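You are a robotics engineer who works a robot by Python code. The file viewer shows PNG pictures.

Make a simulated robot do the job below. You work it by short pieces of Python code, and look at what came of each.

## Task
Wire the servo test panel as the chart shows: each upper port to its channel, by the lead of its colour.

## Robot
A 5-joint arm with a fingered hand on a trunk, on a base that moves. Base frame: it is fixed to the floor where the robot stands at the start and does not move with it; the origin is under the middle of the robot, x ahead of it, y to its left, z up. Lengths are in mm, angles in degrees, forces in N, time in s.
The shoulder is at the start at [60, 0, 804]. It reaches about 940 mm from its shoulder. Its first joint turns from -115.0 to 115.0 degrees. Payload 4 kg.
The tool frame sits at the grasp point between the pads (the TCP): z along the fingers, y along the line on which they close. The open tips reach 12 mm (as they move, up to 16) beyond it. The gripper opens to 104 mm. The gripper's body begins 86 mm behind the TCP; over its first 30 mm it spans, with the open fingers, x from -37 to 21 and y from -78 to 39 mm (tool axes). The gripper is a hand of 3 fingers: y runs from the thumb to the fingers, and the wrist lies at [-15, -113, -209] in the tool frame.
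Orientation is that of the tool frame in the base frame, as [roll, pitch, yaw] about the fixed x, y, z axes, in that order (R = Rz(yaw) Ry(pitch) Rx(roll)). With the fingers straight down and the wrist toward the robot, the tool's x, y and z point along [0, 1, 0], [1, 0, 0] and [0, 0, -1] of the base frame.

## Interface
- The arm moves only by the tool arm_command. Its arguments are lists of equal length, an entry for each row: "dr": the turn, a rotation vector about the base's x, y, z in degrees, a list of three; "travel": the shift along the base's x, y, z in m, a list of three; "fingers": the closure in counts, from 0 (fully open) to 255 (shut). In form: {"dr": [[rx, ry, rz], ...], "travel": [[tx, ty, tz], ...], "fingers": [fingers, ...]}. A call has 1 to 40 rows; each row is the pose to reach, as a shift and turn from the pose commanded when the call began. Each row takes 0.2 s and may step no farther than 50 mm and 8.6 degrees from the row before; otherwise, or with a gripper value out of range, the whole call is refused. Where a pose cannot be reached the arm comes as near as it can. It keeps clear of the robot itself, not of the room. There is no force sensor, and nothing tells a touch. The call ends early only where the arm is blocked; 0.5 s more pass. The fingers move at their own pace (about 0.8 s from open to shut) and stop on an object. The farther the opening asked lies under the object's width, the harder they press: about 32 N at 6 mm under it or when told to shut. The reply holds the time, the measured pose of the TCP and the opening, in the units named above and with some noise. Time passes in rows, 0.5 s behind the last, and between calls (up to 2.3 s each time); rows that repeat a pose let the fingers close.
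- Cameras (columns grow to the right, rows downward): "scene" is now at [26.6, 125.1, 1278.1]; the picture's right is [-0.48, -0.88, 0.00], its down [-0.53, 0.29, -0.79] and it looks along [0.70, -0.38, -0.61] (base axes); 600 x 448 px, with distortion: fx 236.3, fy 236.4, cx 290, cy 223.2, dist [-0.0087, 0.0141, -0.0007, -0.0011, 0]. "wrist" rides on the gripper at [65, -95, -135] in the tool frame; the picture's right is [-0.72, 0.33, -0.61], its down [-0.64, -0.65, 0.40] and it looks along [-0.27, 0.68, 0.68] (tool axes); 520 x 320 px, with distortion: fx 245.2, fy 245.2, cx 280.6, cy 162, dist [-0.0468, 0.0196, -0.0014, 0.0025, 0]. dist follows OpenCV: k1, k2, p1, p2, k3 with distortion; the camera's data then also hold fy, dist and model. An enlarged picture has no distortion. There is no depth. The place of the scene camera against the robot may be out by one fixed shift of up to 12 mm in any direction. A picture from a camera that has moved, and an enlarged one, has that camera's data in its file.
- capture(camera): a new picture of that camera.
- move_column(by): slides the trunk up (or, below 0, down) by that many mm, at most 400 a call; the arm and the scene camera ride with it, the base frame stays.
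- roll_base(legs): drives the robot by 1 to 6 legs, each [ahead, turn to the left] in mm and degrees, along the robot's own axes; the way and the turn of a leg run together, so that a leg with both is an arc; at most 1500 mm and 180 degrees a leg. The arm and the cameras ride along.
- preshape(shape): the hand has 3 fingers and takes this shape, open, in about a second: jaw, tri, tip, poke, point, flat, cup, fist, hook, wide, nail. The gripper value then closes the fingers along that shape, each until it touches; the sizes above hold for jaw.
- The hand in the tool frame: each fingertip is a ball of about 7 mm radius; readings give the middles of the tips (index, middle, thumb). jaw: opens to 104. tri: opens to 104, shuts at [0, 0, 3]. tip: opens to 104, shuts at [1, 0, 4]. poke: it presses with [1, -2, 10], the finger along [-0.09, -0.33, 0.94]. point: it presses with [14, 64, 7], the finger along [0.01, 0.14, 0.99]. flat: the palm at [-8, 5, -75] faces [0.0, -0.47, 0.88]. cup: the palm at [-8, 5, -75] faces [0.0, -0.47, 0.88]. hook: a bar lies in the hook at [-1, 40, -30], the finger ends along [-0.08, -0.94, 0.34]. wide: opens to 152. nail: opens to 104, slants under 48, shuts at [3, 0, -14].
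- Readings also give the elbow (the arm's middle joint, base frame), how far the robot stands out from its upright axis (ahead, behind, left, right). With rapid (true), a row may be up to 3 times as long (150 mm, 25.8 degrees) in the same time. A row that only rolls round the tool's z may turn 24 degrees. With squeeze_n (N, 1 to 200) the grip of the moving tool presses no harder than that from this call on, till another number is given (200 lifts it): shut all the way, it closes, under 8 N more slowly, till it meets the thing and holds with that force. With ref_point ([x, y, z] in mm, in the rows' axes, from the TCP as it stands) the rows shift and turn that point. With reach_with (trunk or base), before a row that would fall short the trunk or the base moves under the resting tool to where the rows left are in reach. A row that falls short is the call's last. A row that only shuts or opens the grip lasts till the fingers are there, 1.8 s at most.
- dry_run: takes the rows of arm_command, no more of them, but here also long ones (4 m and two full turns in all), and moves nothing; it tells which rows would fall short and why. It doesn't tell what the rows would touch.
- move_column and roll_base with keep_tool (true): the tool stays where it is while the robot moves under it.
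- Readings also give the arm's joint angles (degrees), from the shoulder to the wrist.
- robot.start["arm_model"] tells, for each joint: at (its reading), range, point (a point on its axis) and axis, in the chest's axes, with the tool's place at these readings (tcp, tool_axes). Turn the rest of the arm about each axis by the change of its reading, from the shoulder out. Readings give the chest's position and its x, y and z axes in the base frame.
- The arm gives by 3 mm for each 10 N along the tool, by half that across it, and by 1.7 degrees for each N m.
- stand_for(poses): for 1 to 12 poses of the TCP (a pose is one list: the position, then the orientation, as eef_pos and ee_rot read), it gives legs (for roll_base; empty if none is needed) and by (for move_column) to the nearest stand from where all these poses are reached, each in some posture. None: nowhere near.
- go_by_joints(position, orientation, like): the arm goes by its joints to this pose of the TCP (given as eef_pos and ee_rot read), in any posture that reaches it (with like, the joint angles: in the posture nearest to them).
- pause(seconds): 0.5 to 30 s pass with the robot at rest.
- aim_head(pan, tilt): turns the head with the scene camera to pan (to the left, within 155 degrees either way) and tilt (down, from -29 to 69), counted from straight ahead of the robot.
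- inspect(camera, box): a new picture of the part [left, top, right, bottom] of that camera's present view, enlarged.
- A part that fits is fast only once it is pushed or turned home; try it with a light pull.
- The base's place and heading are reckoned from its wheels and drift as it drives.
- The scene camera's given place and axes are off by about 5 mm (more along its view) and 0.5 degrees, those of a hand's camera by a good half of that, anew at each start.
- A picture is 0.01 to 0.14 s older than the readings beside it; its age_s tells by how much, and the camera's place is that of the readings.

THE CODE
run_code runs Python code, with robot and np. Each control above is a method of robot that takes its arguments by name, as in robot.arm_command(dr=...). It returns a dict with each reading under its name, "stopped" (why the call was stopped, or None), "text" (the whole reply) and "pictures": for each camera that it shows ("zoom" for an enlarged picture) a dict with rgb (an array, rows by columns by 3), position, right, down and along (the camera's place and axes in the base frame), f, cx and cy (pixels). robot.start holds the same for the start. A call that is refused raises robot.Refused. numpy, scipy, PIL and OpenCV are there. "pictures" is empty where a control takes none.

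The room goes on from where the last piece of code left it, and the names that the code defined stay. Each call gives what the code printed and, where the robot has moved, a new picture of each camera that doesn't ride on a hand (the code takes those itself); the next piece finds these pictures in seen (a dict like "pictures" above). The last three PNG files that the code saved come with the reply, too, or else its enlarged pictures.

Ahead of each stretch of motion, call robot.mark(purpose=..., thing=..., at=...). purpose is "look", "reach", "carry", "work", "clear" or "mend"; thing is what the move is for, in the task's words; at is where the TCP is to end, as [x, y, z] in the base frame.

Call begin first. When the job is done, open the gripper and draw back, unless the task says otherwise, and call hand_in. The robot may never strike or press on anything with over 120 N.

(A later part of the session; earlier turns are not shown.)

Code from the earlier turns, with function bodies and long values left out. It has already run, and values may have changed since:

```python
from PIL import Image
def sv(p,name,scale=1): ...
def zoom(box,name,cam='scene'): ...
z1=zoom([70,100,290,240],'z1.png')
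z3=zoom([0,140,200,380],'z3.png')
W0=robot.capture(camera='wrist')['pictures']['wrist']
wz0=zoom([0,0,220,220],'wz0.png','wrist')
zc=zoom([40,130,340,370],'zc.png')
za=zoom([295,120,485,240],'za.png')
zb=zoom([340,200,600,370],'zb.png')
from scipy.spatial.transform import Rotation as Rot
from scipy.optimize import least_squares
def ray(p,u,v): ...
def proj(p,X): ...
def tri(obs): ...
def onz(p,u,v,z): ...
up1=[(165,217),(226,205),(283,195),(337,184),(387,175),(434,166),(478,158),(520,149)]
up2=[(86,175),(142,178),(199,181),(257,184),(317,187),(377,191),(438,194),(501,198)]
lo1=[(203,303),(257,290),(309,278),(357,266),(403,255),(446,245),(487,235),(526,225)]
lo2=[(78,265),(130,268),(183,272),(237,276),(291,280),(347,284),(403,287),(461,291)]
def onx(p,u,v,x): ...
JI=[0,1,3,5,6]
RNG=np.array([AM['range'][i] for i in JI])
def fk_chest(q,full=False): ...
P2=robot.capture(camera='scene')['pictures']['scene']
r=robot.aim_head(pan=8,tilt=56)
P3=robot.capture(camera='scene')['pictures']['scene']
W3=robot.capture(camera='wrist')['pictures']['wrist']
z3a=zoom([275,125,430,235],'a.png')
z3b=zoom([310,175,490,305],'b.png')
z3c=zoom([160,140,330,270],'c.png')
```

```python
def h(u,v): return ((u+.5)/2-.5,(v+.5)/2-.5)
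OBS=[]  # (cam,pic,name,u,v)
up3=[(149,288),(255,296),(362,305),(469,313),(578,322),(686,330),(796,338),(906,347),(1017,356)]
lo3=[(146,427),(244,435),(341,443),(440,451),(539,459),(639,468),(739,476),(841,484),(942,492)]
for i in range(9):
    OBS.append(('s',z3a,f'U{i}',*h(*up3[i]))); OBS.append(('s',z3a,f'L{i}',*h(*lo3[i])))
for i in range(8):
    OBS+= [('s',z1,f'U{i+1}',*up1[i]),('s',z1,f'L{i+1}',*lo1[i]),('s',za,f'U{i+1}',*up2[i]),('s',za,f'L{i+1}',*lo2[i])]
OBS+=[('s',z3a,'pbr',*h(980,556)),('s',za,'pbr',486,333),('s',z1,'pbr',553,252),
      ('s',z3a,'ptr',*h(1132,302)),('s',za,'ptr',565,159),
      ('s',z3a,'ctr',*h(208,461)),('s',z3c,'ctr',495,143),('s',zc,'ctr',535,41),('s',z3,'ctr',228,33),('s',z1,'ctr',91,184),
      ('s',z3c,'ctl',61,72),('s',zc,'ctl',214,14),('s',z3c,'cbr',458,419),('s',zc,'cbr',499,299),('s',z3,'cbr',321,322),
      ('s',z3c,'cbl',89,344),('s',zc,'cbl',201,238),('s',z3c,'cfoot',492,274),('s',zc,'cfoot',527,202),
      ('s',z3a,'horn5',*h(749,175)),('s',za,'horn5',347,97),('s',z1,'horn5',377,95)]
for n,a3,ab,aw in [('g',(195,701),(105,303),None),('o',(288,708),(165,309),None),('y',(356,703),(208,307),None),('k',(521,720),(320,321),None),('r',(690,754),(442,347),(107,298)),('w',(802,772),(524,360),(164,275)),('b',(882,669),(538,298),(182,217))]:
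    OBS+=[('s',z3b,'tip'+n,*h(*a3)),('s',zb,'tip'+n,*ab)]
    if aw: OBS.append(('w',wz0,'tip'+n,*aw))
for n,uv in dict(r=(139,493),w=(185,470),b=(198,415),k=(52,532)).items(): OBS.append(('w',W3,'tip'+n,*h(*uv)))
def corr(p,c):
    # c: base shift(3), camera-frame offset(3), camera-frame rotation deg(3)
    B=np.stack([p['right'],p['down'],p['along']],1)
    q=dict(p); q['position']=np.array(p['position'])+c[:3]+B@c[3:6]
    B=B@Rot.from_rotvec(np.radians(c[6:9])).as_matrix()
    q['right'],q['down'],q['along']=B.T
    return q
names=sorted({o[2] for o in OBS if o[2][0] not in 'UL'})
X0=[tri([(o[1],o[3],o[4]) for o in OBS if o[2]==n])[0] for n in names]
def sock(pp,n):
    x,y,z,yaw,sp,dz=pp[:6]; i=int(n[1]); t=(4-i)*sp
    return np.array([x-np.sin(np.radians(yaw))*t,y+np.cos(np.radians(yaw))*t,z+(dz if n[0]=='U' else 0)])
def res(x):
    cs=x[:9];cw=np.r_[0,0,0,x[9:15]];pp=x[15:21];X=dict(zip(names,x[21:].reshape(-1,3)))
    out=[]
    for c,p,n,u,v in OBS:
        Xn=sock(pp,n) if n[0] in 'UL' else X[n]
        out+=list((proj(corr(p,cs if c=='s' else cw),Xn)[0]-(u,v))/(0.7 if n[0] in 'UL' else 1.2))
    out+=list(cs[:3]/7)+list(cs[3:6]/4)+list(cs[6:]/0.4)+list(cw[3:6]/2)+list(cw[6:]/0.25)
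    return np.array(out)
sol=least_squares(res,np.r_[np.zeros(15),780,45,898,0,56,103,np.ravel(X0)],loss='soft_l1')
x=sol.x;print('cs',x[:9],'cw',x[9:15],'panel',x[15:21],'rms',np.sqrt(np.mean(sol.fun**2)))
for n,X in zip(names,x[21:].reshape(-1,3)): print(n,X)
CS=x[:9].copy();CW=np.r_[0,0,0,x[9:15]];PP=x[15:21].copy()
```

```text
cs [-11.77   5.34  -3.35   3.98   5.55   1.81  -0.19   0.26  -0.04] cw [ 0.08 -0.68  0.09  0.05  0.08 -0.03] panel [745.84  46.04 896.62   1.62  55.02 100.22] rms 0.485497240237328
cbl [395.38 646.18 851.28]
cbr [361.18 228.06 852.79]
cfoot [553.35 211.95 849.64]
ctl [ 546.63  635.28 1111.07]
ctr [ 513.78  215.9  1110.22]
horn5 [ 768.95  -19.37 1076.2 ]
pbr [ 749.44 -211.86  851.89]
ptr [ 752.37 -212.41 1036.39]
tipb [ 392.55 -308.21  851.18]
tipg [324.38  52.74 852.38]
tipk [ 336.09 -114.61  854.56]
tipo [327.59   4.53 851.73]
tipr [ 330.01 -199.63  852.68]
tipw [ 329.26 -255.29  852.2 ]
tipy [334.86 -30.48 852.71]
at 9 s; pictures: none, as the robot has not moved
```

```python
ZT=847.0
pc=corr(z3b,CS)
far_px=dict(green=((192,146),(193,194)),orange=((264,150),(266,200)),yellow=((320,147),(323,196)),black=((450,157),(457,209)),red=((584,180),(593,232)),white=((674,191),(683,243)),blue=((756,128),(763,177)),pink=((836,188),(845,240)),purple=((893,152),(907,203)))
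FAR={}
for n,(t,b_) in far_px.items():
    A=onz(pc,*h(*t),ZT+6);B=onz(pc,*h(*b_),ZT+6);d=A-B
    FAR[n]=(A,B);print(n,A,B,round(np.linalg.norm(d),1),round(np.degrees(np.arctan2(d[1],d[0])),1))
cab=[(193,194),(197,232),(215,258),(245,283),(265,308),(270,330),(262,355),(235,377),(190,396),(145,417),(118,440),(110,468),(118,500),(145,528),(175,560),(192,595),(195,625)]
C=np.array([onz(pc,*h(*c),ZT+2) for c in cab]);print('cable',np.linalg.norm(np.diff(C,axis=0),axis=1).sum())
print('edge',onz(pc,*h(0,731),ZT),onz(pc,*h(850,820),ZT))
robot.mark(purpose='reach',thing='plug of the first lead (shape the hand)',at=[176,-250,1602])
r=robot.preshape(shape='tip');print(r['text'])
W4=robot.capture(camera='wrist')['pictures']['wrist']
Image.fromarray((255*(W4['rgb']/255.)**0.7).astype(np.uint8)).resize((1040,640),Image.LANCZOS).save('w.png')
```

```text
green [705.91  62.95 853.  ] [665.35  61.4  853.  ] 40.6 2.2
orange [709.08  16.09 853.  ] [666.95  14.93 853.  ] 42.1 1.6
yellow [716.85 -20.37 853.  ] [675.4  -21.36 853.  ] 41.5 1.4
black [ 720.13 -104.47  853.  ] [ 676.64 -105.95  853.  ] 43.5 2.0
red [ 712.54 -189.19  853.  ] [ 669.84 -189.94  853.  ] 42.7 1.0
white [ 711.31 -245.68  853.  ] [ 668.83 -245.12  853.  ] 42.5 -0.7
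blue [ 774.24 -307.58  853.  ] [ 731.43 -304.7   853.  ] 42.9 -3.9
pink [ 728.57 -349.86  853.  ] [ 685.61 -346.89  853.  ] 43.1 -4.0
purple [ 765.37 -393.22  853.  ] [ 722.14 -392.56  853.  ] 43.2 -0.9
cable 372.7944728842208
edge [296.15 151.94 847.  ] [ 309.35 -277.23  847.  ]
t: 10.3
eef_pos: [176.7, -250.3, 1602.4]
ee_rot: [180.0, -0.2, 21.4]
opening: 98.4
shape: tip
fingertips: [[1.2, 58.6, 3.1], [-9.1, -2.7, -45.4], [-0.4, -58.2, 2.0]]
joint angles: [68.2, -17.7, 0.0, 63.6, 0.0, 97.1, 0.4]
elbow: [35.5, 60.5, 1538.5]
trunk travel left (down, up): [-717.0, 273.0]
robot x, y, heading: [3.4, 1.0, -0.1]
stands out: [286.0, 286.0, 326.0, 326.0]
chest position: [-1.0, -0.8, 1203.1]
chest axes: [[1.0, 0.0, 0.0], [0.0, 1.0, -0.0001], [0.0, 0.0001, 1.0]]
head pan, tilt: [8.0, 55.9]
at 10 s; pictures: scene, w.png
```

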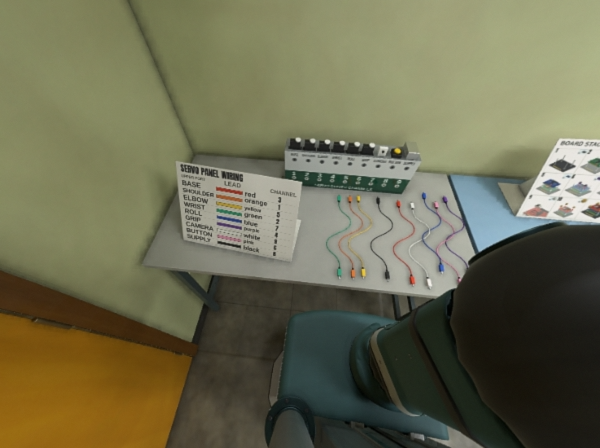

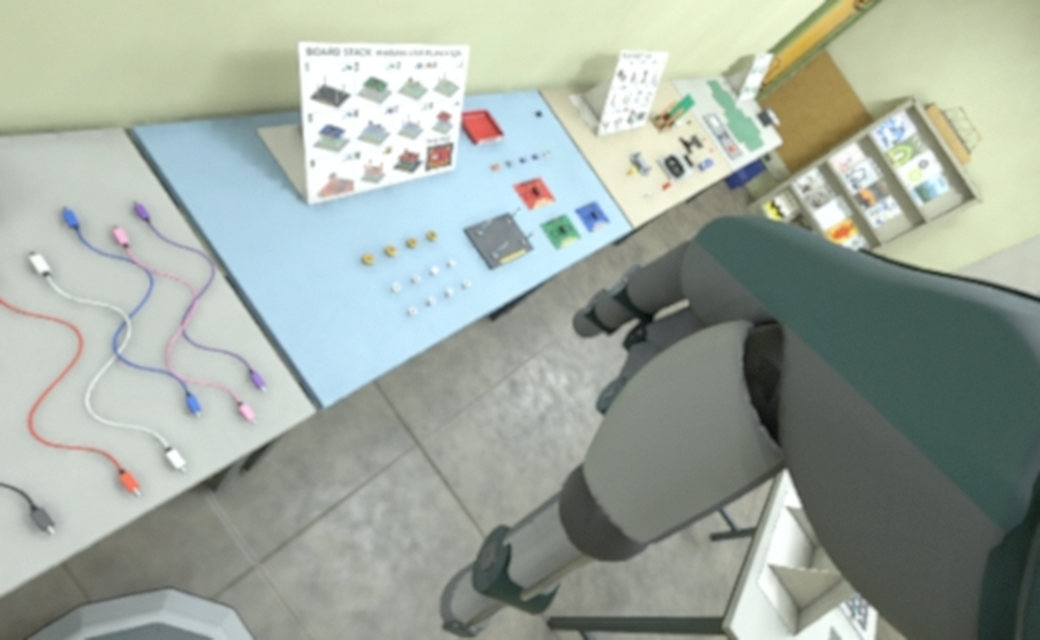

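```python
def svg(p,name,g=0.7,scale=1):
    im=Image.fromarray((255*(p['rgb']/255.)**g).astype(np.uint8))
    if scale!=1: im=im.resize((int(im.width*scale),int(im.height*scale)),Image.LANCZOS)
    im.save(name)
fa=zoom([270,120,370,190],'a.png','wrist');svg(fa,'a.png',0.6,1.5)
fb=zoom([200,245,320,320],'b.png','wrist');svg(fb,'b.png',0.6,1.5)
def Rz(a): return Rot.from_euler('z',a,degrees=True).as_matrix()
def fk(q,ch,full=False):
    # ch: chest x,y,z,heading
    Rc=Rz(ch[3]);o=np.array(ch[:3],float)
    p,R,pts=fk_chest(q,True)
    if full: return Rc@p+o,Rc@R,[Rc@x+o for x in pts]
    return Rc@p+o,Rc@R
def ik5(pt_tool,P,dir_tool,D,ch,q0):
    D=np.array(D,float)/np.linalg.norm(D);dt=np.array(dir_tool,float)/np.linalg.norm(dir_tool)
    def f(q):
        p,R=fk(q,ch);return np.r_[p+R@pt_tool-P,200*(R@dt-D)]
    s=least_squares(f,np.clip(q0,RNG[:,0]+.01,RNG[:,1]-.01),bounds=(RNG[:,0],RNG[:,1]),xtol=1e-10,ftol=1e-10)
    return s.x,np.linalg.norm(s.fun)
PINCH=np.array([0.5,0,3.5])
def ydir(head,phi):
    a=np.radians(head-90);f=np.radians(phi)
    return np.array([np.cos(a)*np.cos(f),np.sin(a)*np.cos(f),-np.sin(f)])
def theta_of(R,head):
    u=np.array([np.cos(np.radians(head)),np.sin(np.radians(head)),0]);t=R.T@u
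    return np.degrees(np.arctan2(t[2],t[0]))
for q7 in (-90,90): print(q7,fk([30,50,80,0,q7],[0,0,1200,0])[1])
for ch in ([200,240,1200,0],[200,300,1200,0],[150,300,1200,0],[100,200,1200,0]):
    print(ch)
    for n,(A,B) in FAR.items():
        hd=np.degrees(np.arctan2(*(A-B)[1::-1]));P=(A+B)/2;out=[]
        for phi,dl in ((0,0),(10,0),(15,0),(15,10)):
            q,e=ik5(PINCH,P+[0,0,3],[0,1,0],ydir(hd+dl,phi),ch,np.array([40,50,80,0,90.]))
            out.append('%5.1f'%theta_of(fk(q,ch)[1],hd+dl) if e<.5 else '  -  ')
        print('  ',n.ljust(7),out,q)
```

```text
-90 [[-0.56  0.8   0.23]
 [ 0.32  0.46 -0.83]
 [-0.77 -0.39 -0.51]]
90 [[ 0.56 -0.    0.83]
 [-0.32 -0.92  0.22]
 [ 0.77 -0.39 -0.51]]
[200, 240, 1200, 0]
   green   ['  -  ', '  -  ', '  -  ', ' 39.1'] [ 27.71  49.63 133.18 -43.81  68.1 ]
   orange  ['  -  ', '  -  ', '  -  ', ' 31.7'] [ 32.45  47.52 127.01 -30.22  60.42]
   yellow  ['  -  ', ' 62.9', ' 47.9', ' 28.0'] [ 35.37  47.86 120.86 -21.94  55.99]
   black   [' 50.5', ' 38.4', ' 31.3', ' 20.6'] [ 42.07  50.71 106.92  -6.27  45.26]
   red     [' 39.9', ' 30.3', ' 24.8', ' 16.6'] [48.22 55.69 92.72  5.1  38.21]
   white   [' 37.4', ' 28.3', ' 23.3', ' 15.5'] [51.52 60.42 81.42 12.18 36.19]
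   blue    [' 44.2', ' 33.6', ' 27.5', ' 18.3'] [50.77 73.52 53.71 25.41 41.31]
   pink    [' 36.3', ' 27.6', ' 22.6', ' 15.1'] [55.43 76.02 47.72 30.51 35.27]
   purple  [' 32.6', ' 24.7', '  -  ', '  -  '] [54.99 93.96 12.3  44.16 34.5 ]
[200, 300, 1200, 0]
   green   ['  -  ', ' 74.4', ' 50.8', ' 28.9'] [ 33.88  47.01 125.09 -25.87  57.04]
   orange  [' 65.3', ' 49.2', ' 39.5', ' 24.9'] [ 37.96  47.77 118.24 -17.18  51.71]
   yellow  [' 56.8', ' 43.1', ' 35.0', ' 22.7'] [ 40.4   49.45 111.55 -10.82  48.46]
   black   [' 41.8', ' 31.7', ' 26.0', ' 17.4'] [46.19 54.41 96.08  2.62 39.66]
   red     [' 34.6', ' 26.2', ' 21.6', ' 14.3'] [51.59 61.18 79.4  14.01 33.81]
   white   [' 33.0', ' 25.0', ' 20.6', ' 13.6'] [54.48 67.59 65.18 22.13 32.36]
   blue    [' 39.3', ' 29.9', ' 24.5', '  -  '] [53.47 93.86 12.3  46.6  38.23]
   pink    [' 32.9', ' 24.9', ' 20.5', '  -  '] [57.83 93.8  12.3  45.77 33.89]
   purple  ['  -  ', '  -  ', '  -  ', '  -  '] [57.25 94.92 12.3  35.63 37.06]
[150, 300, 1200, 0]
   green   ['  -  ', '  -  ', '  -  ', ' 33.1'] [ 30.92  50.03 118.56 -25.27  62.01]
   orange  ['  -  ', ' 65.7', ' 49.1', ' 28.4'] [ 34.86  50.82 111.53 -15.82  56.46]
   yellow  [' 70.1', ' 52.4', ' 41.7', ' 25.8'] [ 37.29  52.65 104.58  -9.    53.03]
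   black   [' 48.3', ' 36.7', ' 30.0', ' 19.8'] [43.04 58.02 88.36  5.43 43.93]
   red     [' 39.6', ' 30.0', ' 24.6', ' 16.4'] [48.44 65.41 70.6  17.58 37.92]
   white   [' 37.6', ' 28.6', ' 23.5', ' 15.6'] [51.38 72.84 54.48 26.66 36.37]
   blue    [' 44.4', ' 33.7', '  -  ', '  -  '] [50.7  94.8  12.3  39.77 45.22]
   pink    [' 37.1', ' 28.2', '  -  ', '  -  '] [54.94 94.61 12.3  39.86 40.6 ]
   purple  ['  -  ', '  -  ', '  -  ', '  -  '] [54.53 96.09 12.3  28.9  45.36]
[100, 200, 1200, 0]
   green   ['  -  ', '  -  ', '  -  ', '  -  '] [ 19.    64.22 121.17 -66.64  88.94]
   orange  ['  -  ', '  -  ', '  -  ', ' 58.3'] [ 23.26  60.47 118.97 -55.28  83.12]
   yellow  ['  -  ', '  -  ', '  -  ', ' 44.6'] [ 26.38  55.49 113.28 -33.96  73.02]
   black   ['  -  ', '  -  ', ' 55.9', ' 30.0'] [33.26 55.79 98.79 -9.12 58.43]
   red     [' 60.9', ' 46.1', ' 37.2', ' 23.8'] [39.62 60.18 84.81  4.52 50.09]
   white   [' 54.9', ' 41.7', ' 33.9', ' 22.0'] [43.19 64.79 73.66 12.1  47.49]
   blue    [' 65.7', ' 49.5', ' 39.7', ' 24.9'] [43.36 81.09 39.86 27.86 51.75]
   pink    [' 51.0', ' 38.8', ' 31.6', ' 20.8'] [47.85 82.96 34.86 33.48 45.45]
   purple  [' 44.0', '  -  ', '  -  ', '  -  '] [47.91 95.38 12.3  35.8  47.59]
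at 10 s; pictures: a.png, b.png
```

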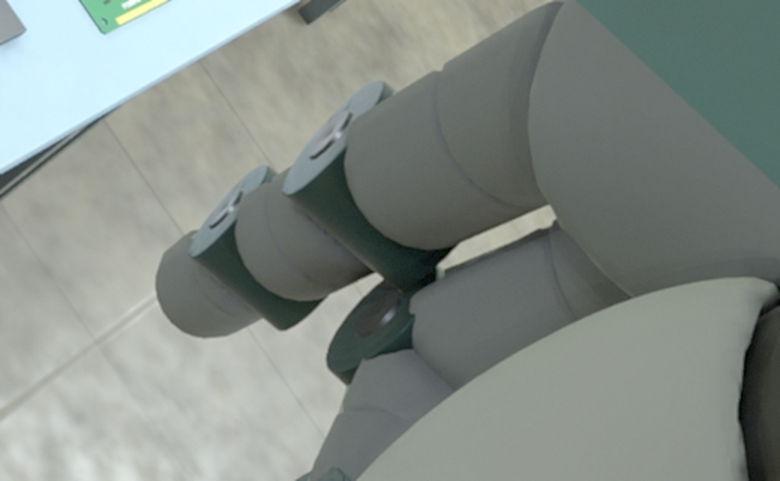

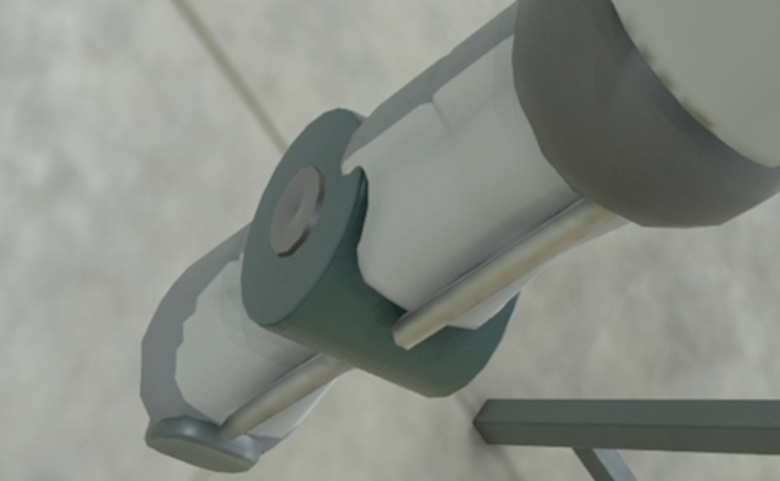

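```python
pts2=[(651,575),(662,540),(685,510),(660,612),(690,637),(730,647)]
pts3=[(700,715),(712,675),(745,648),(706,755),(735,795),(775,815)]
for P_,pts,zs,c0 in ((P2,pts2,804,(60.6,-.8)),(P3,pts3,1203,(59,-.8))):
    pc=corr(P_,CS)
    for dz in (100,130,160,190,220,250):
        rr=[np.linalg.norm(onz(pc,*h(*p_),zs-dz)[:2]-c0) for p_ in pts]
        print(dz,np.array(rr),round(np.std(rr),1))
pc=corr(P3,CS)
for dz in (150,200):
    print(dz,[onz(pc,*h(*p_),1203-dz)[:2] for p_ in [(580,640),(610,622),(680,622),(785,640),(555,800),(895,875),(715,850),(835,872)]])
print('base corner',tri([(W0,*h(180,582)),(W3,*h(172,589))]),tri([(W0,*h(75,598)),(W3,*h(80,603))]))
pz=zoom([250,290,470,448],'a.png');svg(pz,'a.png',0.55,1.5)
```

```text
100 [69.52 67.8  79.78 72.7  70.27 72.13] 3.8
130 [65.33 68.77 87.46 66.71 65.59 72.18] 7.7
160 [61.71 71.01 96.06 60.72 61.33 73.35] 12.4
190 [ 58.76  74.41 105.36  54.74  57.59  75.59] 17.4
220 [ 56.58  78.81 115.18  48.76  54.47  78.81] 22.5
250 [ 55.26  84.06 125.41  42.78  52.09  82.9 ] 27.8
100 [70.92 70.6  74.6  72.51 70.66 68.43] 1.9
130 [64.66 68.19 79.21 65.92 66.66 69.3 ] 4.8
160 [58.59 66.86 85.13 59.38 63.47 71.61] 9.0
190 [52.79 66.69 92.11 52.93 61.22 75.23] 13.7
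220 [47.35 67.68 99.92 46.58 60.   79.99] 18.7
250 [ 42.42  69.79 108.38  40.39  59.88  85.69] 23.9
150 [array([124.13, 199.42]), array([149.32, 166.55]), array([160.81,  83.13]), array([157.1 , -40.27]), array([-28.72, 203.21]), array([ -38.25, -118.77]), array([-45.15,  45.79]), array([-44.61, -64.42])]
200 [array([134.33, 200.65]), array([161.67, 164.99]), array([174.13,  74.47]), array([170.11, -59.43]), array([-31.53, 204.77]), array([ -41.86, -144.61]), array([-49.35,  33.95]), array([-48.76, -85.63])]
base corner (array([ 194.68, -205.4 ,   35.46]), [2.4, 2.4]) (array([ 333.22,  -29.6 , -935.11]), [7.5, 7.5])
at 10 s; pictures: a.png
```

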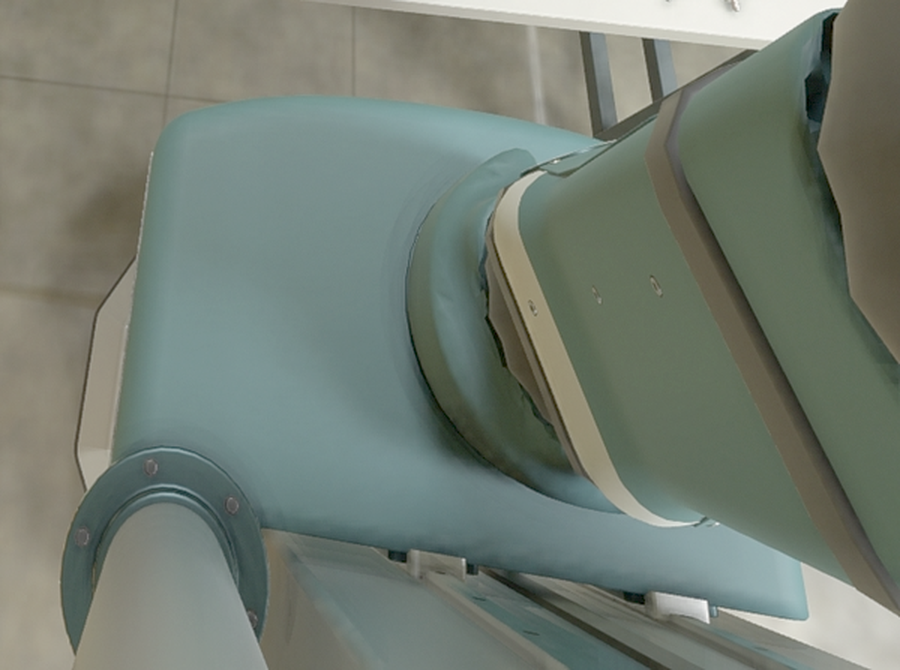

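```python
def legs_end(legs,s=(3.4,1.0,-0.1)):
    x,y,t=s
    for L,a in legs:
        ar=np.radians(a);c=L*(np.sinc(ar/2/np.pi));d=np.radians(t)+ar/2
        x+=c*np.cos(d);y+=c*np.sin(d);t+=a
    return x,y,t
legs=[[0,65],[205,0],[195,-65]]
print(legs_end(legs))
ch=[*legs_end(legs)[:2],1203,0]
for n,(A,B) in FAR.items():
    hd=np.degrees(np.arctan2(*(A-B)[1::-1]));P=(A+B)/2;out=[]
    for phi,dl in ((0,0),(5,0),(10,0),(15,0),(12,5),(12,10)):
        q,e=ik5(PINCH,P+[0,0,3],[0,1,0],ydir(hd+dl,phi),ch,np.array([40,50,80,0,60.]))
        out.append('%5.1f'%theta_of(fk(q,ch)[1],hd+dl) if e<.5 else '  -  ')
    print('  ',n.ljust(7),out)
robot.mark(purpose='reach',thing='leads (step up to the table)',at=[430,40,1602])
r=robot.roll_base(legs=legs);print(r['text'])
r=robot.aim_head(pan=-32,tilt=52)
P5=robot.capture(camera='scene')['pictures']['scene']
W5=robot.capture(camera='wrist')['pictures']['wrist']
sv(P5,'p.png',2);sv(W5,'w.png',2)
```

```text
(np.float64(246.31669223670332), np.float64(285.61417075161927), -0.09999999999999432)
   green   [' 76.2', ' 67.4', ' 55.9', ' 44.0', ' 38.0', ' 30.3']
   orange  [' 57.4', ' 51.0', ' 43.5', ' 35.3', ' 31.8', ' 25.9']
   yellow  [' 50.8', ' 45.1', ' 38.6', ' 31.4', ' 28.7', ' 23.5']
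   black   [' 37.7', ' 33.4', ' 28.6', ' 23.5', ' 21.8', ' 17.8']
   red     [' 31.2', ' 27.5', ' 23.6', ' 19.4', ' 17.9', ' 14.4']
   white   [' 29.7', ' 26.3', ' 22.5', ' 18.6', ' 17.1', ' 13.6']
   blue    [' 35.9', ' 31.8', ' 27.2', ' 22.4', ' 20.7', ' 16.8']
   pink    [' 29.8', ' 26.4', ' 22.6', ' 18.6', ' 17.1', ' 13.7']
   purple  [' 27.1', ' 23.9', '  -  ', '  -  ', '  -  ', '  -  ']
t: 17.8
eef_pos: [420.9, 45.4, 1603.4]
ee_rot: [-180.0, -0.3, 22.5]
opening: 98.3
shape: tip
fingertips: [[0.4, 58.4, 1.6], [-8.5, -2.3, -47.3], [0.6, -59.9, 2.0]]
joint angles: [68.2, -17.7, 0.0, 63.5, 0.0, 97.1, 0.5]
elbow: [274.9, 355.1, 1538.9]
trunk travel left (down, up): [-717.0, 273.0]
robot x, y, heading: [236.9, 292.5, 1.1]
stands out: [286.0, 286.0, 326.0, 326.0]
chest position: [240.4, 292.2, 1204.1]
chest axes: [[0.9998, 0.0184, -0.0001], [-0.0184, 0.9998, 0.0], [0.0001, 0.0, 1.0]]
head pan, tilt: [8.0, 55.9]
at 19 s; pictures: scene, p.png, w.png
```

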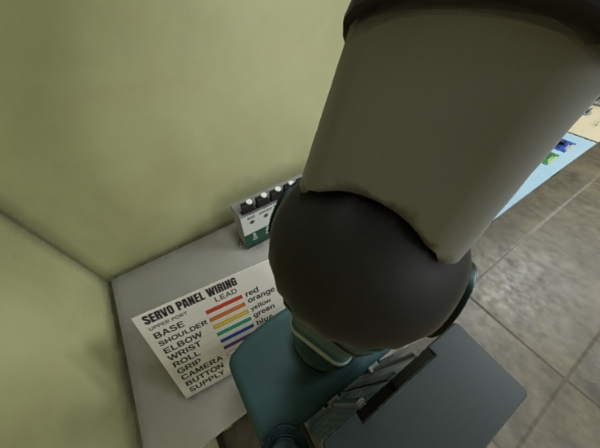

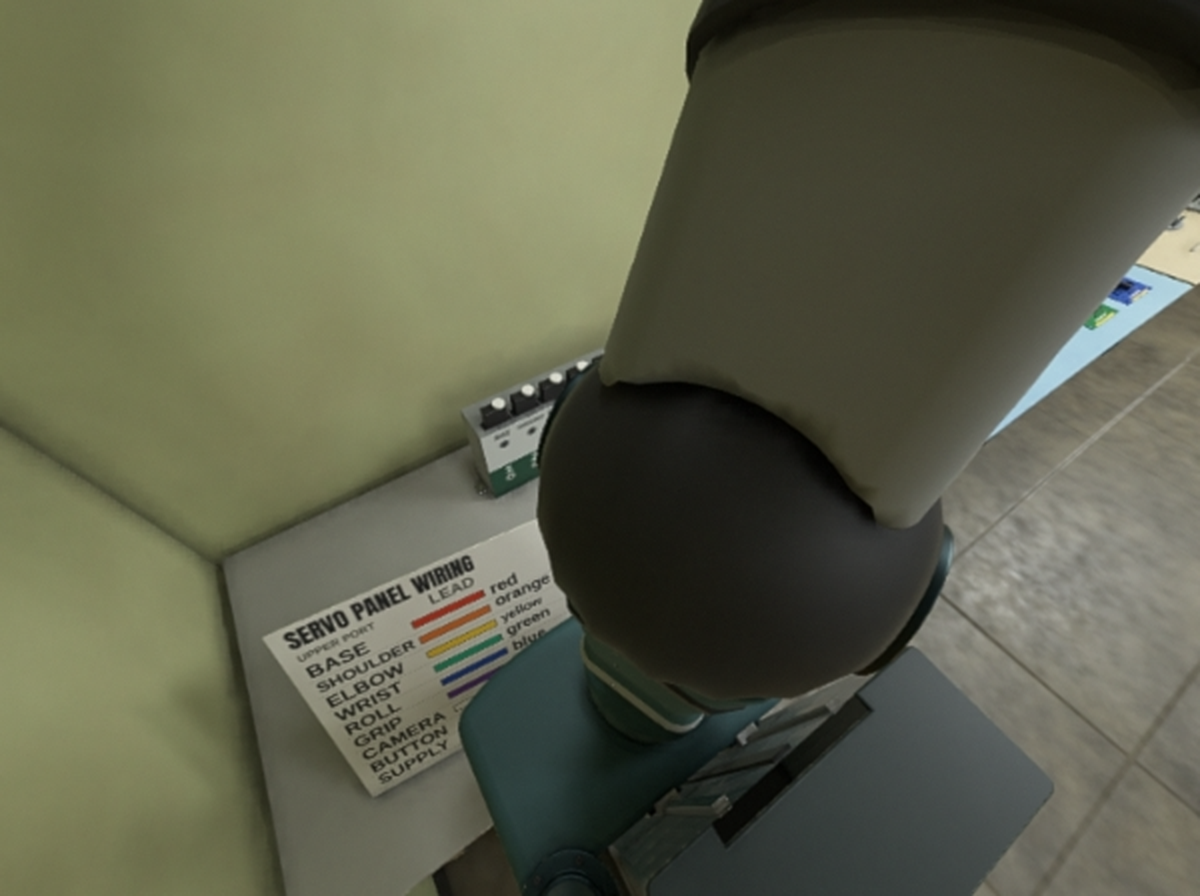

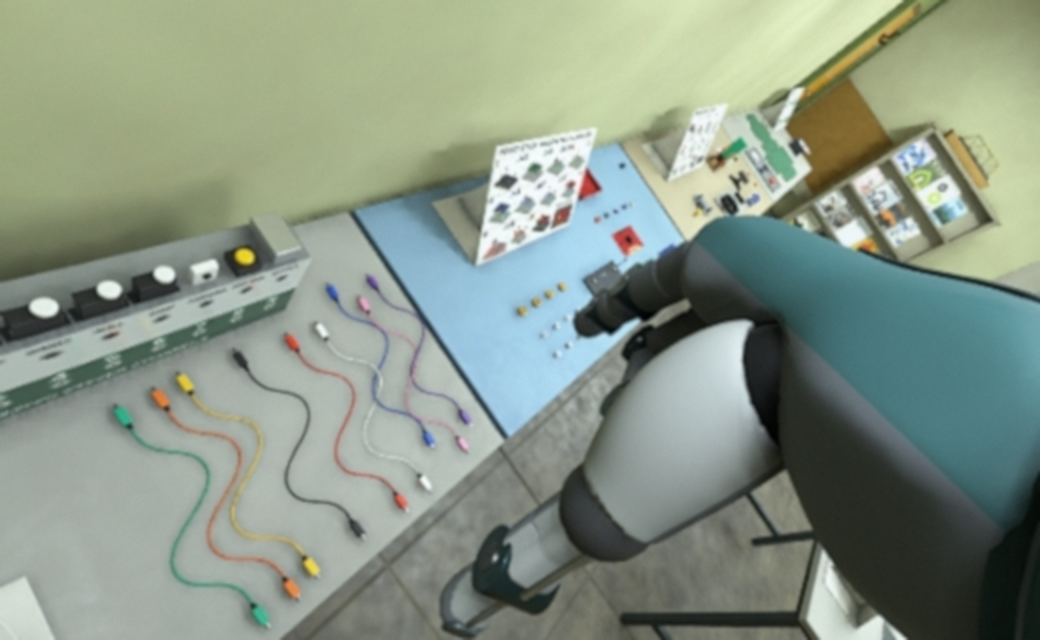

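```python
ST=robot.capture(camera='wrist')
print(ST.keys())
wa=zoom([30,150,170,240],'a.png','wrist');sv(wa,'a.png',2)
wb=zoom([0,95,170,215],'b.png','wrist');sv(wb,'b.png',2)
wc=zoom([110,190,260,320],'c.png','wrist');sv(wc,'c.png',2)
ST=r
print(r['text'])
```

```text
dict_keys(['stopped', 'text', 'taken', 'pictures'])
t: 19.3
eef_pos: [420.7, 45.5, 1603.5]
ee_rot: [-180.0, -0.3, 22.5]
opening: 98.3
shape: tip
fingertips: [[0.4, 58.4, 1.6], [-8.5, -2.3, -47.3], [0.6, -59.9, 2.0]]
joint angles: [68.2, -17.7, 0.0, 63.5, 0.0, 97.1, 0.5]
elbow: [274.9, 355.1, 1538.9]
trunk travel left (down, up): [-717.0, 273.0]
robot x, y, heading: [236.9, 292.5, 1.1]
stands out: [286.0, 286.0, 326.0, 326.0]
chest position: [240.2, 292.3, 1204.1]
chest axes: [[0.9998, 0.0185, 0.0], [-0.0185, 0.9998, -0.0001], [0.0, 0.0001, 1.0]]
head pan, tilt: [-31.9, 52.0]
at 19 s; pictures: a.png, b.png, c.png
```

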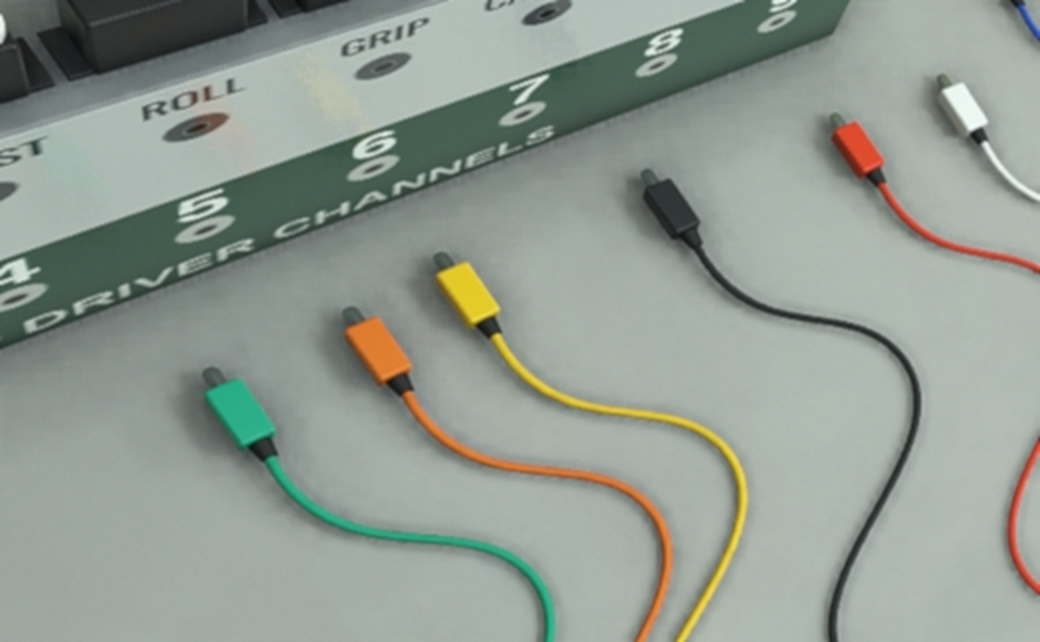

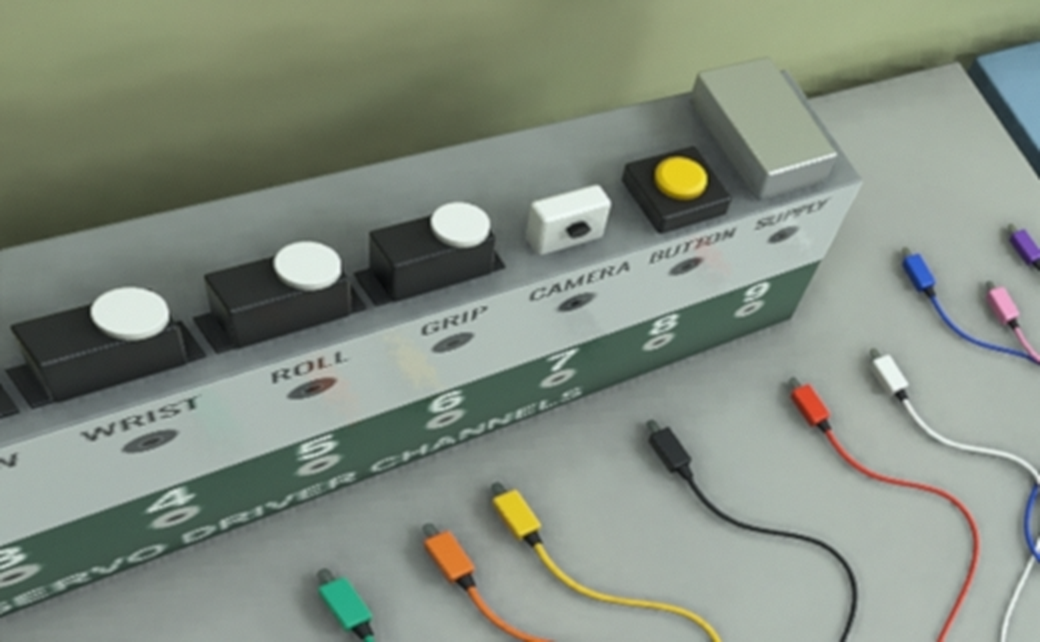

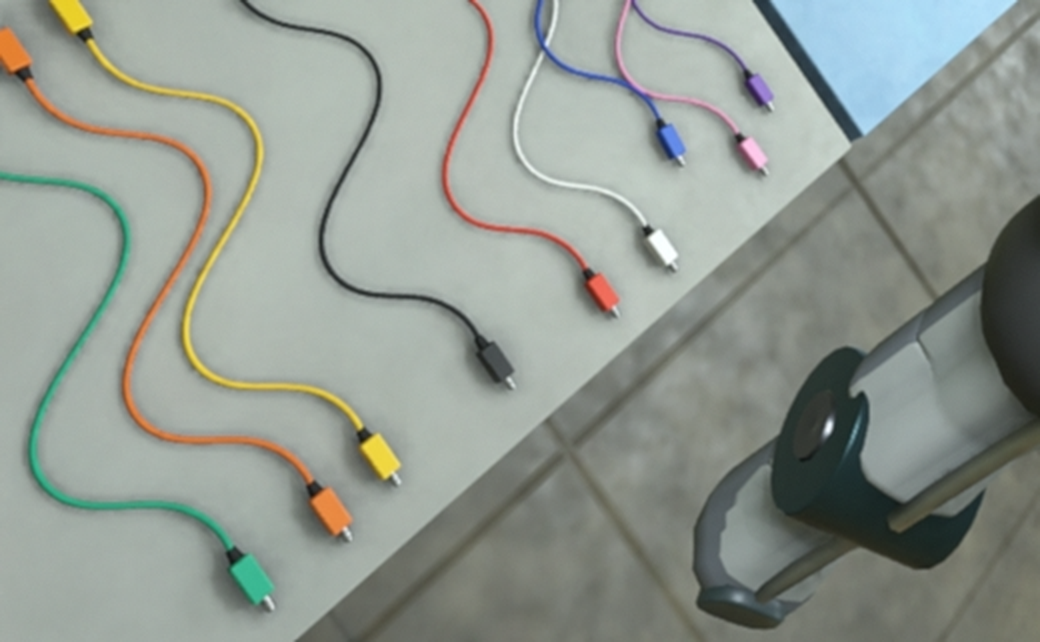

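```python
wobs=[(wb,'U3',150,440),(wb,'U4',312,387),(wb,'U5',452,342),(wb,'U6',575,301),(wb,'U7',684,266),(wb,'U8',782,235),
      (wb,'L3',175,516),(wb,'L4',316,465),(wb,'L5',443,420),(wb,'L6',556,378),(wb,'L7',657,342),(wb,'L8',749,309),
      (wa,'L4',203,230),(wa,'L5',372,167),(wa,'L6',522,113),(wa,'L7',656,65),(wa,'L8',776,22),(wa,'U4',196,127),(wa,'U5',383,65),(wa,'U6',546,12)]
def fitpanel(obs,pp0,c=None):
    c=CW if c is None else c
    def f(x):
        pp=np.r_[x,55.,100.]
        return np.concatenate([proj(corr(p,c),sock(pp,n))[0]-(u,v) for p,n,u,v in obs])
    s=least_squares(f,pp0[:4]);return np.r_[s.x,55.,100.],np.sqrt(np.mean(s.fun**2))
PP,e=fitpanel([(p,n,*h(u,v)) for p,n,u,v in wobs],PP);print(PP,e)
print('panel corner',onz(corr(wb,CW),*h(790,318),PP[2]-50))
ZT=PP[2]-50
far2=dict(green=(wa,(210,372),(268,456)),orange=(wa,(350,311),(406,391)),yellow=(wa,(443,256),(494,334)),black=(wa,(648,172),(697,247)),red=(wa,(837,117),(881,183)),white=(wa,(943,77),(983,141)),blue=(wb,(907,250),(932,297)),pink=(wb,(992,283),(1016,328)))
for n,(p,t,b_) in far2.items():
    pc=corr(p,CW);A=onz(pc,*h(*t),ZT+6);B=onz(pc,*h(*b_),ZT+6);d=A-B
    print(n,A,B,round(np.linalg.norm(d),1),round(np.degrees(np.arctan2(d[1],d[0])),1),(A+B)/2-(FAR[n][0]+FAR[n][1])/2)
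```

```text
[741.71  55.85 897.72   2.19  55.   100.  ] 0.41396676829299583
panel corner [ 752.82 -203.11  847.72]
green [700.4   72.1  853.72] [660.16  70.7  853.72] 40.3 2.0 [-5.34  9.23  0.72]
orange [703.48  24.92 853.72] [663.04  23.28 853.72] 40.5 2.3 [-4.76  8.59  0.72]
yellow [711.72 -11.95 853.72] [671.36 -12.55 853.72] 40.4 0.9 [-4.58  8.61  0.72]
black [715.35 -95.9  853.72] [673.28 -96.49 853.72] 42.1 0.8 [-4.07  9.01  0.72]
red [ 708.32 -181.08  853.72] [ 668.2  -181.98  853.72] 40.1 1.3 [-2.93  8.03  0.72]
white [ 708.52 -237.63  853.72] [ 668.27 -237.34  853.72] 40.3 -0.4 [-1.68  7.92  0.72]
blue [ 771.59 -298.6   853.72] [ 731.34 -295.35  853.72] 40.4 -4.6 [-1.37  9.16  0.72]
pink [ 725.98 -342.36  853.72] [ 686.29 -339.04  853.72] 39.8 -4.8 [-0.95  7.67  0.72]
at 19 s; pictures: none, as the robot has not moved
```

```python
SHIFT=np.array([-4.,9,0.7])
for n,(p,t,b_) in far2.items():
    pc=corr(p,CW);FAR[n]=(onz(pc,*h(*t),ZT+6),onz(pc,*h(*b_),ZT+6))
FAR['purple']=tuple(x+[-.5,8,.7] for x in FAR['purple'])
CHART=np.array([[361.2,228,848],[395.4,646,848],[546.6,635.3,1111],[513.8,215.9,1110]])+[-8,9,0]
def state(r=None):
    global ST
    if r is not None and 'joint angles' in r: ST=r
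    q=np.array(ST['joint angles'])[JI];cx=ST['chest axes'][0]
    ch=[*ST['chest position'],np.degrees(np.arctan2(cx[1],cx[0]))]
    return q,ch,np.array(ST['eef_pos']),Rot.from_euler('xyz',ST['ee_rot'],degrees=True).as_matrix()
def body_spheres(q,ch):
    p,R,pts=fk(q,ch,True);S=[]
    sh,el,wr=pts[1],pts[2],pts[3]
    for t in np.linspace(0,1,8): S.append(('upper',sh+(el-sh)*t,65))
    for t in np.linspace(0,1,9): S.append(('fore',el+(wr-el)*t,60-15*t))
    for n,v,r_ in [('wrist',(-15,-92,-181),42),('wrist',(-15,-71,-153),42),('palm',(-10,-45,-118),36),('palm',(-8,-50,-100),30),('palm',(-8,-15,-100),30),('palm',(-8,12,-95),28),
                   ('cam',(65,-95,-135),22),('thumb',(0,-50,-62),20),('thumb',(0,-42,-36),11),('thumb',(0,-30,-15),10),('idx',(3,42,-48),11),('idx',(2,34,-18),10),('mid',(-14,36,-45),11),('mid',(-10,12,-38),9)]:
        S.append((n,p+R@np.array(v,float),r_))
    return S
_g=np.array([[(1-a_)*(1-b_),a_*(1-b_),a_*b_,(1-a_)*b_] for a_ in np.linspace(0,1,43) for b_ in np.linspace(0,1,31)])
def boxd(c,lo,hi): return np.linalg.norm(np.maximum(0,np.maximum(np.array(lo)-c,c-np.array(hi))))
def clear(q,ch):
    CP=_g@CHART;out={}
    Rp=Rz(PP[3])
    for n,c,r_ in body_spheres(q,ch):
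        l=Rp.T@(c-PP[:3])
        for k,d in (('chart',np.linalg.norm(CP-c,axis=1).min()),('panel',min(boxd(l,(0,-260,-50),(70,260,141)),boxd(l,(6,-250,140),(60,250,182)))),('table',c[2]-ZT)):
            if k not in out or d-r_<out[k][0]: out[k]=(round(float(d-r_),1),n)
    return out
def pathclear(Q,ch):
    out={}
    for q in Q:
        for k,v in clear(q,ch).items():
            if k not in out or v[0]<out[k][0]: out[k]=v
    return out
def head_of(d): return np.degrees(np.arctan2(d[1],d[0]))
def uvec(a): return np.array([np.cos(np.radians(a)),np.sin(np.radians(a)),0])
q,ch,p,R=state(r)
pm,Rm=fk(q,ch);print('model-vs-read',pm-p,Rot.from_matrix(Rm@R.T).as_rotvec(degrees=True))
A,B=FAR['green'];hd=head_of(A-B);P=A-23*uvec(hd)+[0,0,4]
for phi,dl in ((12,5),(12,8),(15,5),(15,8),(10,10)):
    qg,e=ik5(PINCH,P,[0,1,0],ydir(hd+dl,phi),ch,np.array([40,50,80,0,60.]))
    pg,Rg=fk(qg,ch);th=theta_of(Rg,hd+dl)
    print(phi,dl,'theta',round(th,1),qg,e,clear(qg,ch))
    ut=Rg.T@uvec(hd+dl)
    for s_ in ('L1','L0'):
      for so in (0,22):
        qi,e=ik5(PINCH,sock(PP,s_)-(14+so)*uvec(PP[3]),ut,uvec(PP[3]),ch,qg)
        print('     ',s_,so,qi,round(e,2),clear(qi,ch))
```

```text
model-vs-read [0.37 0.79 0.35] [-0.09 -0.04 -0.05]
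12 5 theta 38.3 [ 36.85  50.45 136.98 -49.88  64.02] 5.1815266168521685e-12 {'chart': (49.2, 'fore'), 'panel': (62.7, 'idx'), 'table': (10.3, 'idx')}
      L1 0 [ 15.69  38.8  140.08 -30.05  95.99] 0.0 {'chart': (23.9, 'fore'), 'panel': (15.9, 'thumb'), 'table': (35.8, 'idx')}
      L1 22 [ 16.65  38.36 143.71 -33.42  94.88] 0.0 {'chart': (6.1, 'fore'), 'panel': (37.9, 'thumb'), 'table': (36.2, 'idx')}
      L0 0 [  7.94  38.61 141.56 -30.29 105.  ] 0.0 {'chart': (20.5, 'fore'), 'panel': (15.9, 'thumb'), 'table': (32.7, 'idx')}
      L0 22 [  8.48  38.24 145.2  -33.61 104.37] 0.0 {'chart': (3.2, 'fore'), 'panel': (37.9, 'thumb'), 'table': (32.9, 'idx')}
12 8 theta 33.3 [ 36.8   48.08 135.79 -42.8   58.75] 3.063806829912587e-13 {'chart': (57.8, 'fore'), 'panel': (59.1, 'idx'), 'table': (11.3, 'idx')}
      L1 0 [ 15.84  37.23 138.09 -22.61  92.63] 0.0 {'chart': (38.8, 'fore'), 'panel': (14.6, 'idx'), 'table': (36.9, 'idx')}
      L1 22 [ 16.79  36.5  141.81 -25.76  91.56] 0.0 {'chart': (19.7, 'fore'), 'panel': (36.6, 'idx'), 'table': (37.3, 'idx')}
      L0 0 [  8.16  36.97 139.68 -23.04 101.24] 0.0 {'chart': (35.1, 'fore'), 'panel': (14.6, 'idx'), 'table': (34.2, 'idx')}
      L0 22 [  8.7   36.31 143.42 -26.16 100.62] 0.0 {'chart': (15.2, 'fore'), 'panel': (36.6, 'idx'), 'table': (34.4, 'idx')}
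15 5 theta 33.6 [ 36.84  47.52 135.38 -39.96  62.6 ] 4.004616771658046e-13 {'chart': (60.6, 'fore'), 'panel': (61.1, 'idx'), 'table': (9.3, 'idx')}
      L1 0 [ 15.83  37.31 138.23 -23.09  92.84] 0.0 {'chart': (37.8, 'fore'), 'panel': (14.7, 'idx'), 'table': (36.8, 'idx')}
      L1 22 [ 16.78  36.6  141.94 -26.25  91.77] 0.0 {'chart': (18.8, 'fore'), 'panel': (36.7, 'idx'), 'table': (37.2, 'idx')}
      L0 0 [  8.14  37.06 139.81 -23.51 101.47] 0.0 {'chart': (34.2, 'fore'), 'panel': (14.7, 'idx'), 'table': (34.1, 'idx')}
      L0 22 [  8.69  36.42 143.54 -26.65 100.86] 0.0 {'chart': (14.3, 'fore'), 'panel': (36.7, 'idx'), 'table': (34.3, 'idx')}
15 8 theta 29.3 [ 36.78  45.94 133.94 -33.96  57.62] 5.400389558869197e-13 {'chart': (69.3, 'fore'), 'panel': (57.7, 'idx'), 'table': (10.0, 'idx')}
      L1 0 [ 15.94  36.34 136.24 -16.74  90.09] 0.0 {'chart': (51.1, 'fore'), 'panel': (9.6, 'cam'), 'table': (37.6, 'idx')}
      L1 22 [ 16.89  35.41 140.03 -19.73  89.04] 0.0 {'chart': (31.8, 'fore'), 'panel': (31.6, 'cam'), 'table': (37.9, 'idx')}
      L0 0 [  8.3   36.01 137.94 -17.31  98.43] 0.0 {'chart': (47.3, 'fore'), 'panel': (9.6, 'cam'), 'table': (35.2, 'idx')}
      L0 22 [  8.85  35.15 141.74 -20.3   97.83] 0.0 {'chart': (26.9, 'fore'), 'panel': (31.6, 'cam'), 'table': (35.4, 'idx')}
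10 10 theta 32.9 [ 36.76  48.42 136.02 -44.54  56.11] 3.7101819676107045e-13 {'chart': (56.1, 'fore'), 'panel': (57.7, 'idx'), 'table': (12.7, 'idx')}
      L1 0 [ 15.85  37.11 137.9  -21.97  92.35] 0.0 {'chart': (40.1, 'fore'), 'panel': (14.4, 'idx'), 'table': (37.0, 'idx')}
      L1 22 [ 16.8   36.36 141.62 -25.1   91.28] 0.0 {'chart': (20.9, 'fore'), 'panel': (36.4, 'idx'), 'table': (37.3, 'idx')}
      L0 0 [  8.17  36.85 139.5  -22.41 100.92] 0.0 {'chart': (36.5, 'fore'), 'panel': (14.4, 'idx'), 'table': (34.3, 'idx')}
      L0 22 [  8.72  36.17 143.24 -25.52 100.31] 0.0 {'chart': (16.4, 'fore'), 'panel': (36.4, 'idx'), 'table': (34.5, 'idx')}
at 19 s; pictures: none, as the robot has not moved
```

```python
for zc_ in (1260,1300,1340):
    c2=[ch[0],ch[1],zc_,ch[3]];print(zc_)
    phi,dl=14,6
    qg,e=ik5(PINCH,P,[0,1,0],ydir(hd+dl,phi),c2,np.array([40,50,80,0,60.]))
    pg,Rg=fk(qg,c2);th=theta_of(Rg,hd+dl)
    print(phi,dl,'theta',round(th,1),qg,e,clear(qg,c2))
    ut=Rg.T@uvec(hd+dl)
    for s_ in ('L1','L0'):
      for so in (0,22):
        qi,e=ik5(PINCH,sock(PP,s_)-(14+so)*uvec(PP[3]),ut,uvec(PP[3]),c2,qg)
        print('     ',s_,so,qi,round(e,2),clear(qi,c2))
    for n in ('white','blue','pink','purple'):
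        A_,B_=FAR[n];h_=head_of(A_-B_)
        for dl_ in (0,-6):
            q_,e=ik5(PINCH,A_-23*uvec(h_)+[0,0,3],[0,1,0],ydir(h_+dl_,0),c2,np.array([40,50,80,0,60.]))
            print('   ',n,dl_,round(theta_of(fk(q_,c2)[1],h_+dl_),1),q_,round(e,1),clear(q_,c2))
```

```text
1260
14 6 theta 33.6 [ 36.83  58.61 129.93 -46.25  61.34] 2.9334806810555335e-13 {'chart': (64.1, 'fore'), 'panel': (60.4, 'idx'), 'table': (10.0, 'idx')}
      L1 0 [ 15.83  48.52 134.05 -30.08  92.8 ] 0.0 {'chart': (40.8, 'fore'), 'panel': (14.6, 'idx'), 'table': (36.9, 'idx')}
      L1 22 [ 16.79  48.4  137.57 -33.63  91.73] 0.0 {'chart': (18.9, 'fore'), 'panel': (36.6, 'idx'), 'table': (37.2, 'idx')}
      L0 0 [  8.15  48.52 135.54 -30.65 101.43] 0.0 {'chart': (36.2, 'fore'), 'panel': (14.6, 'idx'), 'table': (34.2, 'idx')}
      L0 22 [  8.69  48.49 139.07 -34.19 100.82] 0.0 {'chart': (14.5, 'fore'), 'panel': (36.6, 'idx'), 'table': (34.3, 'idx')}
    white 0 29.5 [ 58.31  68.46  89.87 -24.3   43.23] 0.0 {'chart': (169.1, 'upper'), 'panel': (53.1, 'cam'), 'table': (14.9, 'thumb')}
    white -6 37.6 [ 58.5   69.95  91.99 -32.68  51.97] 0.0 {'chart': (166.3, 'upper'), 'panel': (64.1, 'cam'), 'table': (13.4, 'thumb')}
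    blue 0 37.3 [ 56.84  77.95  69.29 -17.83  51.73] 0.0 {'chart': (147.5, 'upper'), 'panel': (5.8, 'cam'), 'table': (13.4, 'thumb')}
    blue -6 48.3 [ 56.94  80.02  71.95 -29.88  61.79] 0.0 {'chart': (143.6, 'upper'), 'panel': (22.4, 'cam'), 'table': (10.9, 'thumb')}
    pink 0 31.0 [61.48 78.95 63.29 -9.04 44.95] 0.0 {'chart': (153.2, 'upper'), 'panel': (47.6, 'cam'), 'table': (14.6, 'thumb')}
    pink -6 39.6 [ 61.63  79.47  66.89 -18.37  53.92] 0.0 {'chart': (152.4, 'upper'), 'panel': (55.5, 'cam'), 'table': (12.9, 'thumb')}
    purple 0 27.4 [60.55 93.59 29.65 11.93 40.71] 0.0 {'chart': (121.3, 'upper'), 'panel': (65.1, 'cam'), 'table': (15.2, 'thumb')}
    purple -6 34.9 [60.71 90.73 38.68  1.49 49.24] 0.0 {'chart': (128.1, 'upper'), 'panel': (65.0, 'cam'), 'table': (13.9, 'thumb')}
1300
14 6 theta 33.6 [ 36.83  66.02 125.12 -48.84  61.34] 1.6732324392249368e-13 {'chart': (65.7, 'fore'), 'panel': (60.4, 'idx'), 'table': (10.0, 'idx')}
      L1 0 [ 15.83  56.26 130.16 -33.93  92.8 ] 0.0 {'chart': (40.8, 'fore'), 'panel': (14.6, 'idx'), 'table': (36.9, 'idx')}
      L1 22 [ 16.79  56.43 133.54 -37.62  91.73] 0.0 {'chart': (18.9, 'fore'), 'panel': (36.6, 'idx'), 'table': (37.2, 'idx')}
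      L0 0 [  8.15  56.37 131.59 -34.55 101.43] 0.0 {'chart': (36.2, 'fore'), 'panel': (14.6, 'idx'), 'table': (34.2, 'idx')}
      L0 22 [  8.69  56.64 134.96 -38.24 100.82] 0.0 {'chart': (14.5, 'fore'), 'panel': (36.6, 'idx'), 'table': (34.3, 'idx')}
    white 0 29.5 [ 58.31  74.65  85.08 -25.7   43.23] 0.0 {'chart': (189.0, 'upper'), 'panel': (53.1, 'cam'), 'table': (14.9, 'thumb')}
    white -6 37.6 [ 58.5   76.27  86.88 -33.89  51.97] 0.0 {'chart': (185.7, 'upper'), 'panel': (64.1, 'cam'), 'table': (13.4, 'thumb')}
    blue 0 37.3 [ 56.84  84.45  63.15 -18.18  51.73] 0.0 {'chart': (165.3, 'upper'), 'panel': (5.8, 'cam'), 'table': (13.4, 'thumb')}
    blue -6 48.3 [ 56.94  86.71  65.31 -29.93  61.79] 0.0 {'chart': (159.2, 'upper'), 'panel': (22.4, 'cam'), 'table': (10.9, 'thumb')}
    pink 0 31.0 [61.48 85.5  56.96 -9.27 44.95] 0.0 {'chart': (171.0, 'upper'), 'panel': (47.6, 'cam'), 'table': (14.6, 'thumb')}
    pink -6 39.6 [ 61.63  86.1   60.4  -18.5   53.92] 0.0 {'chart': (170.0, 'upper'), 'panel': (55.5, 'cam'), 'table': (12.9, 'thumb')}
    purple 0 28.3 [ 60.55 105.89  12.3   15.93  41.34] 4.7 {'chart': (118.8, 'upper'), 'panel': (60.8, 'cam'), 'table': (16.1, 'thumb')}
    purple -6 34.9 [ 60.71 101.53  23.6    5.77  49.24] 0.0 {'chart': (129.8, 'upper'), 'panel': (65.0, 'cam'), 'table': (13.9, 'thumb')}
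1340
14 6 theta 33.6 [ 36.83  73.13 119.68 -50.52  61.34] 2.5563209913315837e-12 {'chart': (66.8, 'fore'), 'panel': (60.4, 'idx'), 'table': (10.0, 'idx')}
      L1 0 [ 15.83  63.71 125.59 -36.8   92.8 ] 0.0 {'chart': (40.8, 'fore'), 'panel': (14.6, 'thumb'), 'table': (36.9, 'idx')}
      L1 22 [ 16.79  64.06 128.83 -40.55  91.73] 0.0 {'chart': (18.9, 'fore'), 'panel': (36.6, 'thumb'), 'table': (37.2, 'idx')}
      L0 0 [  8.15  63.9  126.95 -37.44 101.43] 0.0 {'chart': (36.2, 'fore'), 'panel': (14.6, 'thumb'), 'table': (34.2, 'idx')}
      L0 22 [  8.69  64.36 130.17 -41.17 100.82] 0.0 {'chart': (14.5, 'fore'), 'panel': (36.6, 'thumb'), 'table': (34.3, 'idx')}
    white 0 29.5 [ 58.31  81.08  79.34 -26.4   43.23] 0.0 {'chart': (209.0, 'upper'), 'panel': (53.1, 'cam'), 'table': (14.9, 'thumb')}
    white -6 37.6 [ 58.5   82.8   80.84 -34.38  51.97] 0.0 {'chart': (205.4, 'upper'), 'panel': (64.1, 'cam'), 'table': (13.4, 'thumb')}
    blue 0 37.3 [ 56.84  91.62  55.32 -17.52  51.73] 0.0 {'chart': (178.0, 'upper'), 'panel': (5.8, 'cam'), 'table': (13.4, 'thumb')}
    blue -6 48.3 [ 56.94  94.07  56.97 -28.94  61.79] 0.0 {'chart': (171.3, 'upper'), 'panel': (22.4, 'cam'), 'table': (10.9, 'thumb')}
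    pink 0 31.0 [61.48 92.94 48.57 -8.32 44.95] 0.0 {'chart': (183.1, 'upper'), 'panel': (47.6, 'cam'), 'table': (14.6, 'thumb')}
    pink -6 39.6 [ 61.63  93.52  52.   -17.52  53.92] 0.0 {'chart': (181.8, 'upper'), 'panel': (55.5, 'cam'), 'table': (12.9, 'thumb')}
    purple 0 30.5 [ 60.55 109.69  12.3    9.67  42.89] 18.2 {'chart': (131.5, 'upper'), 'panel': (50.4, 'cam'), 'table': (20.4, 'thumb')}
    purple -6 37.3 [ 60.71 111.09  12.3    5.18  50.81] 11.9 {'chart': (127.9, 'upper'), 'panel': (56.4, 'cam'), 'table': (17.7, 'thumb')}
at 19 s; pictures: none, as the robot has not moved
```

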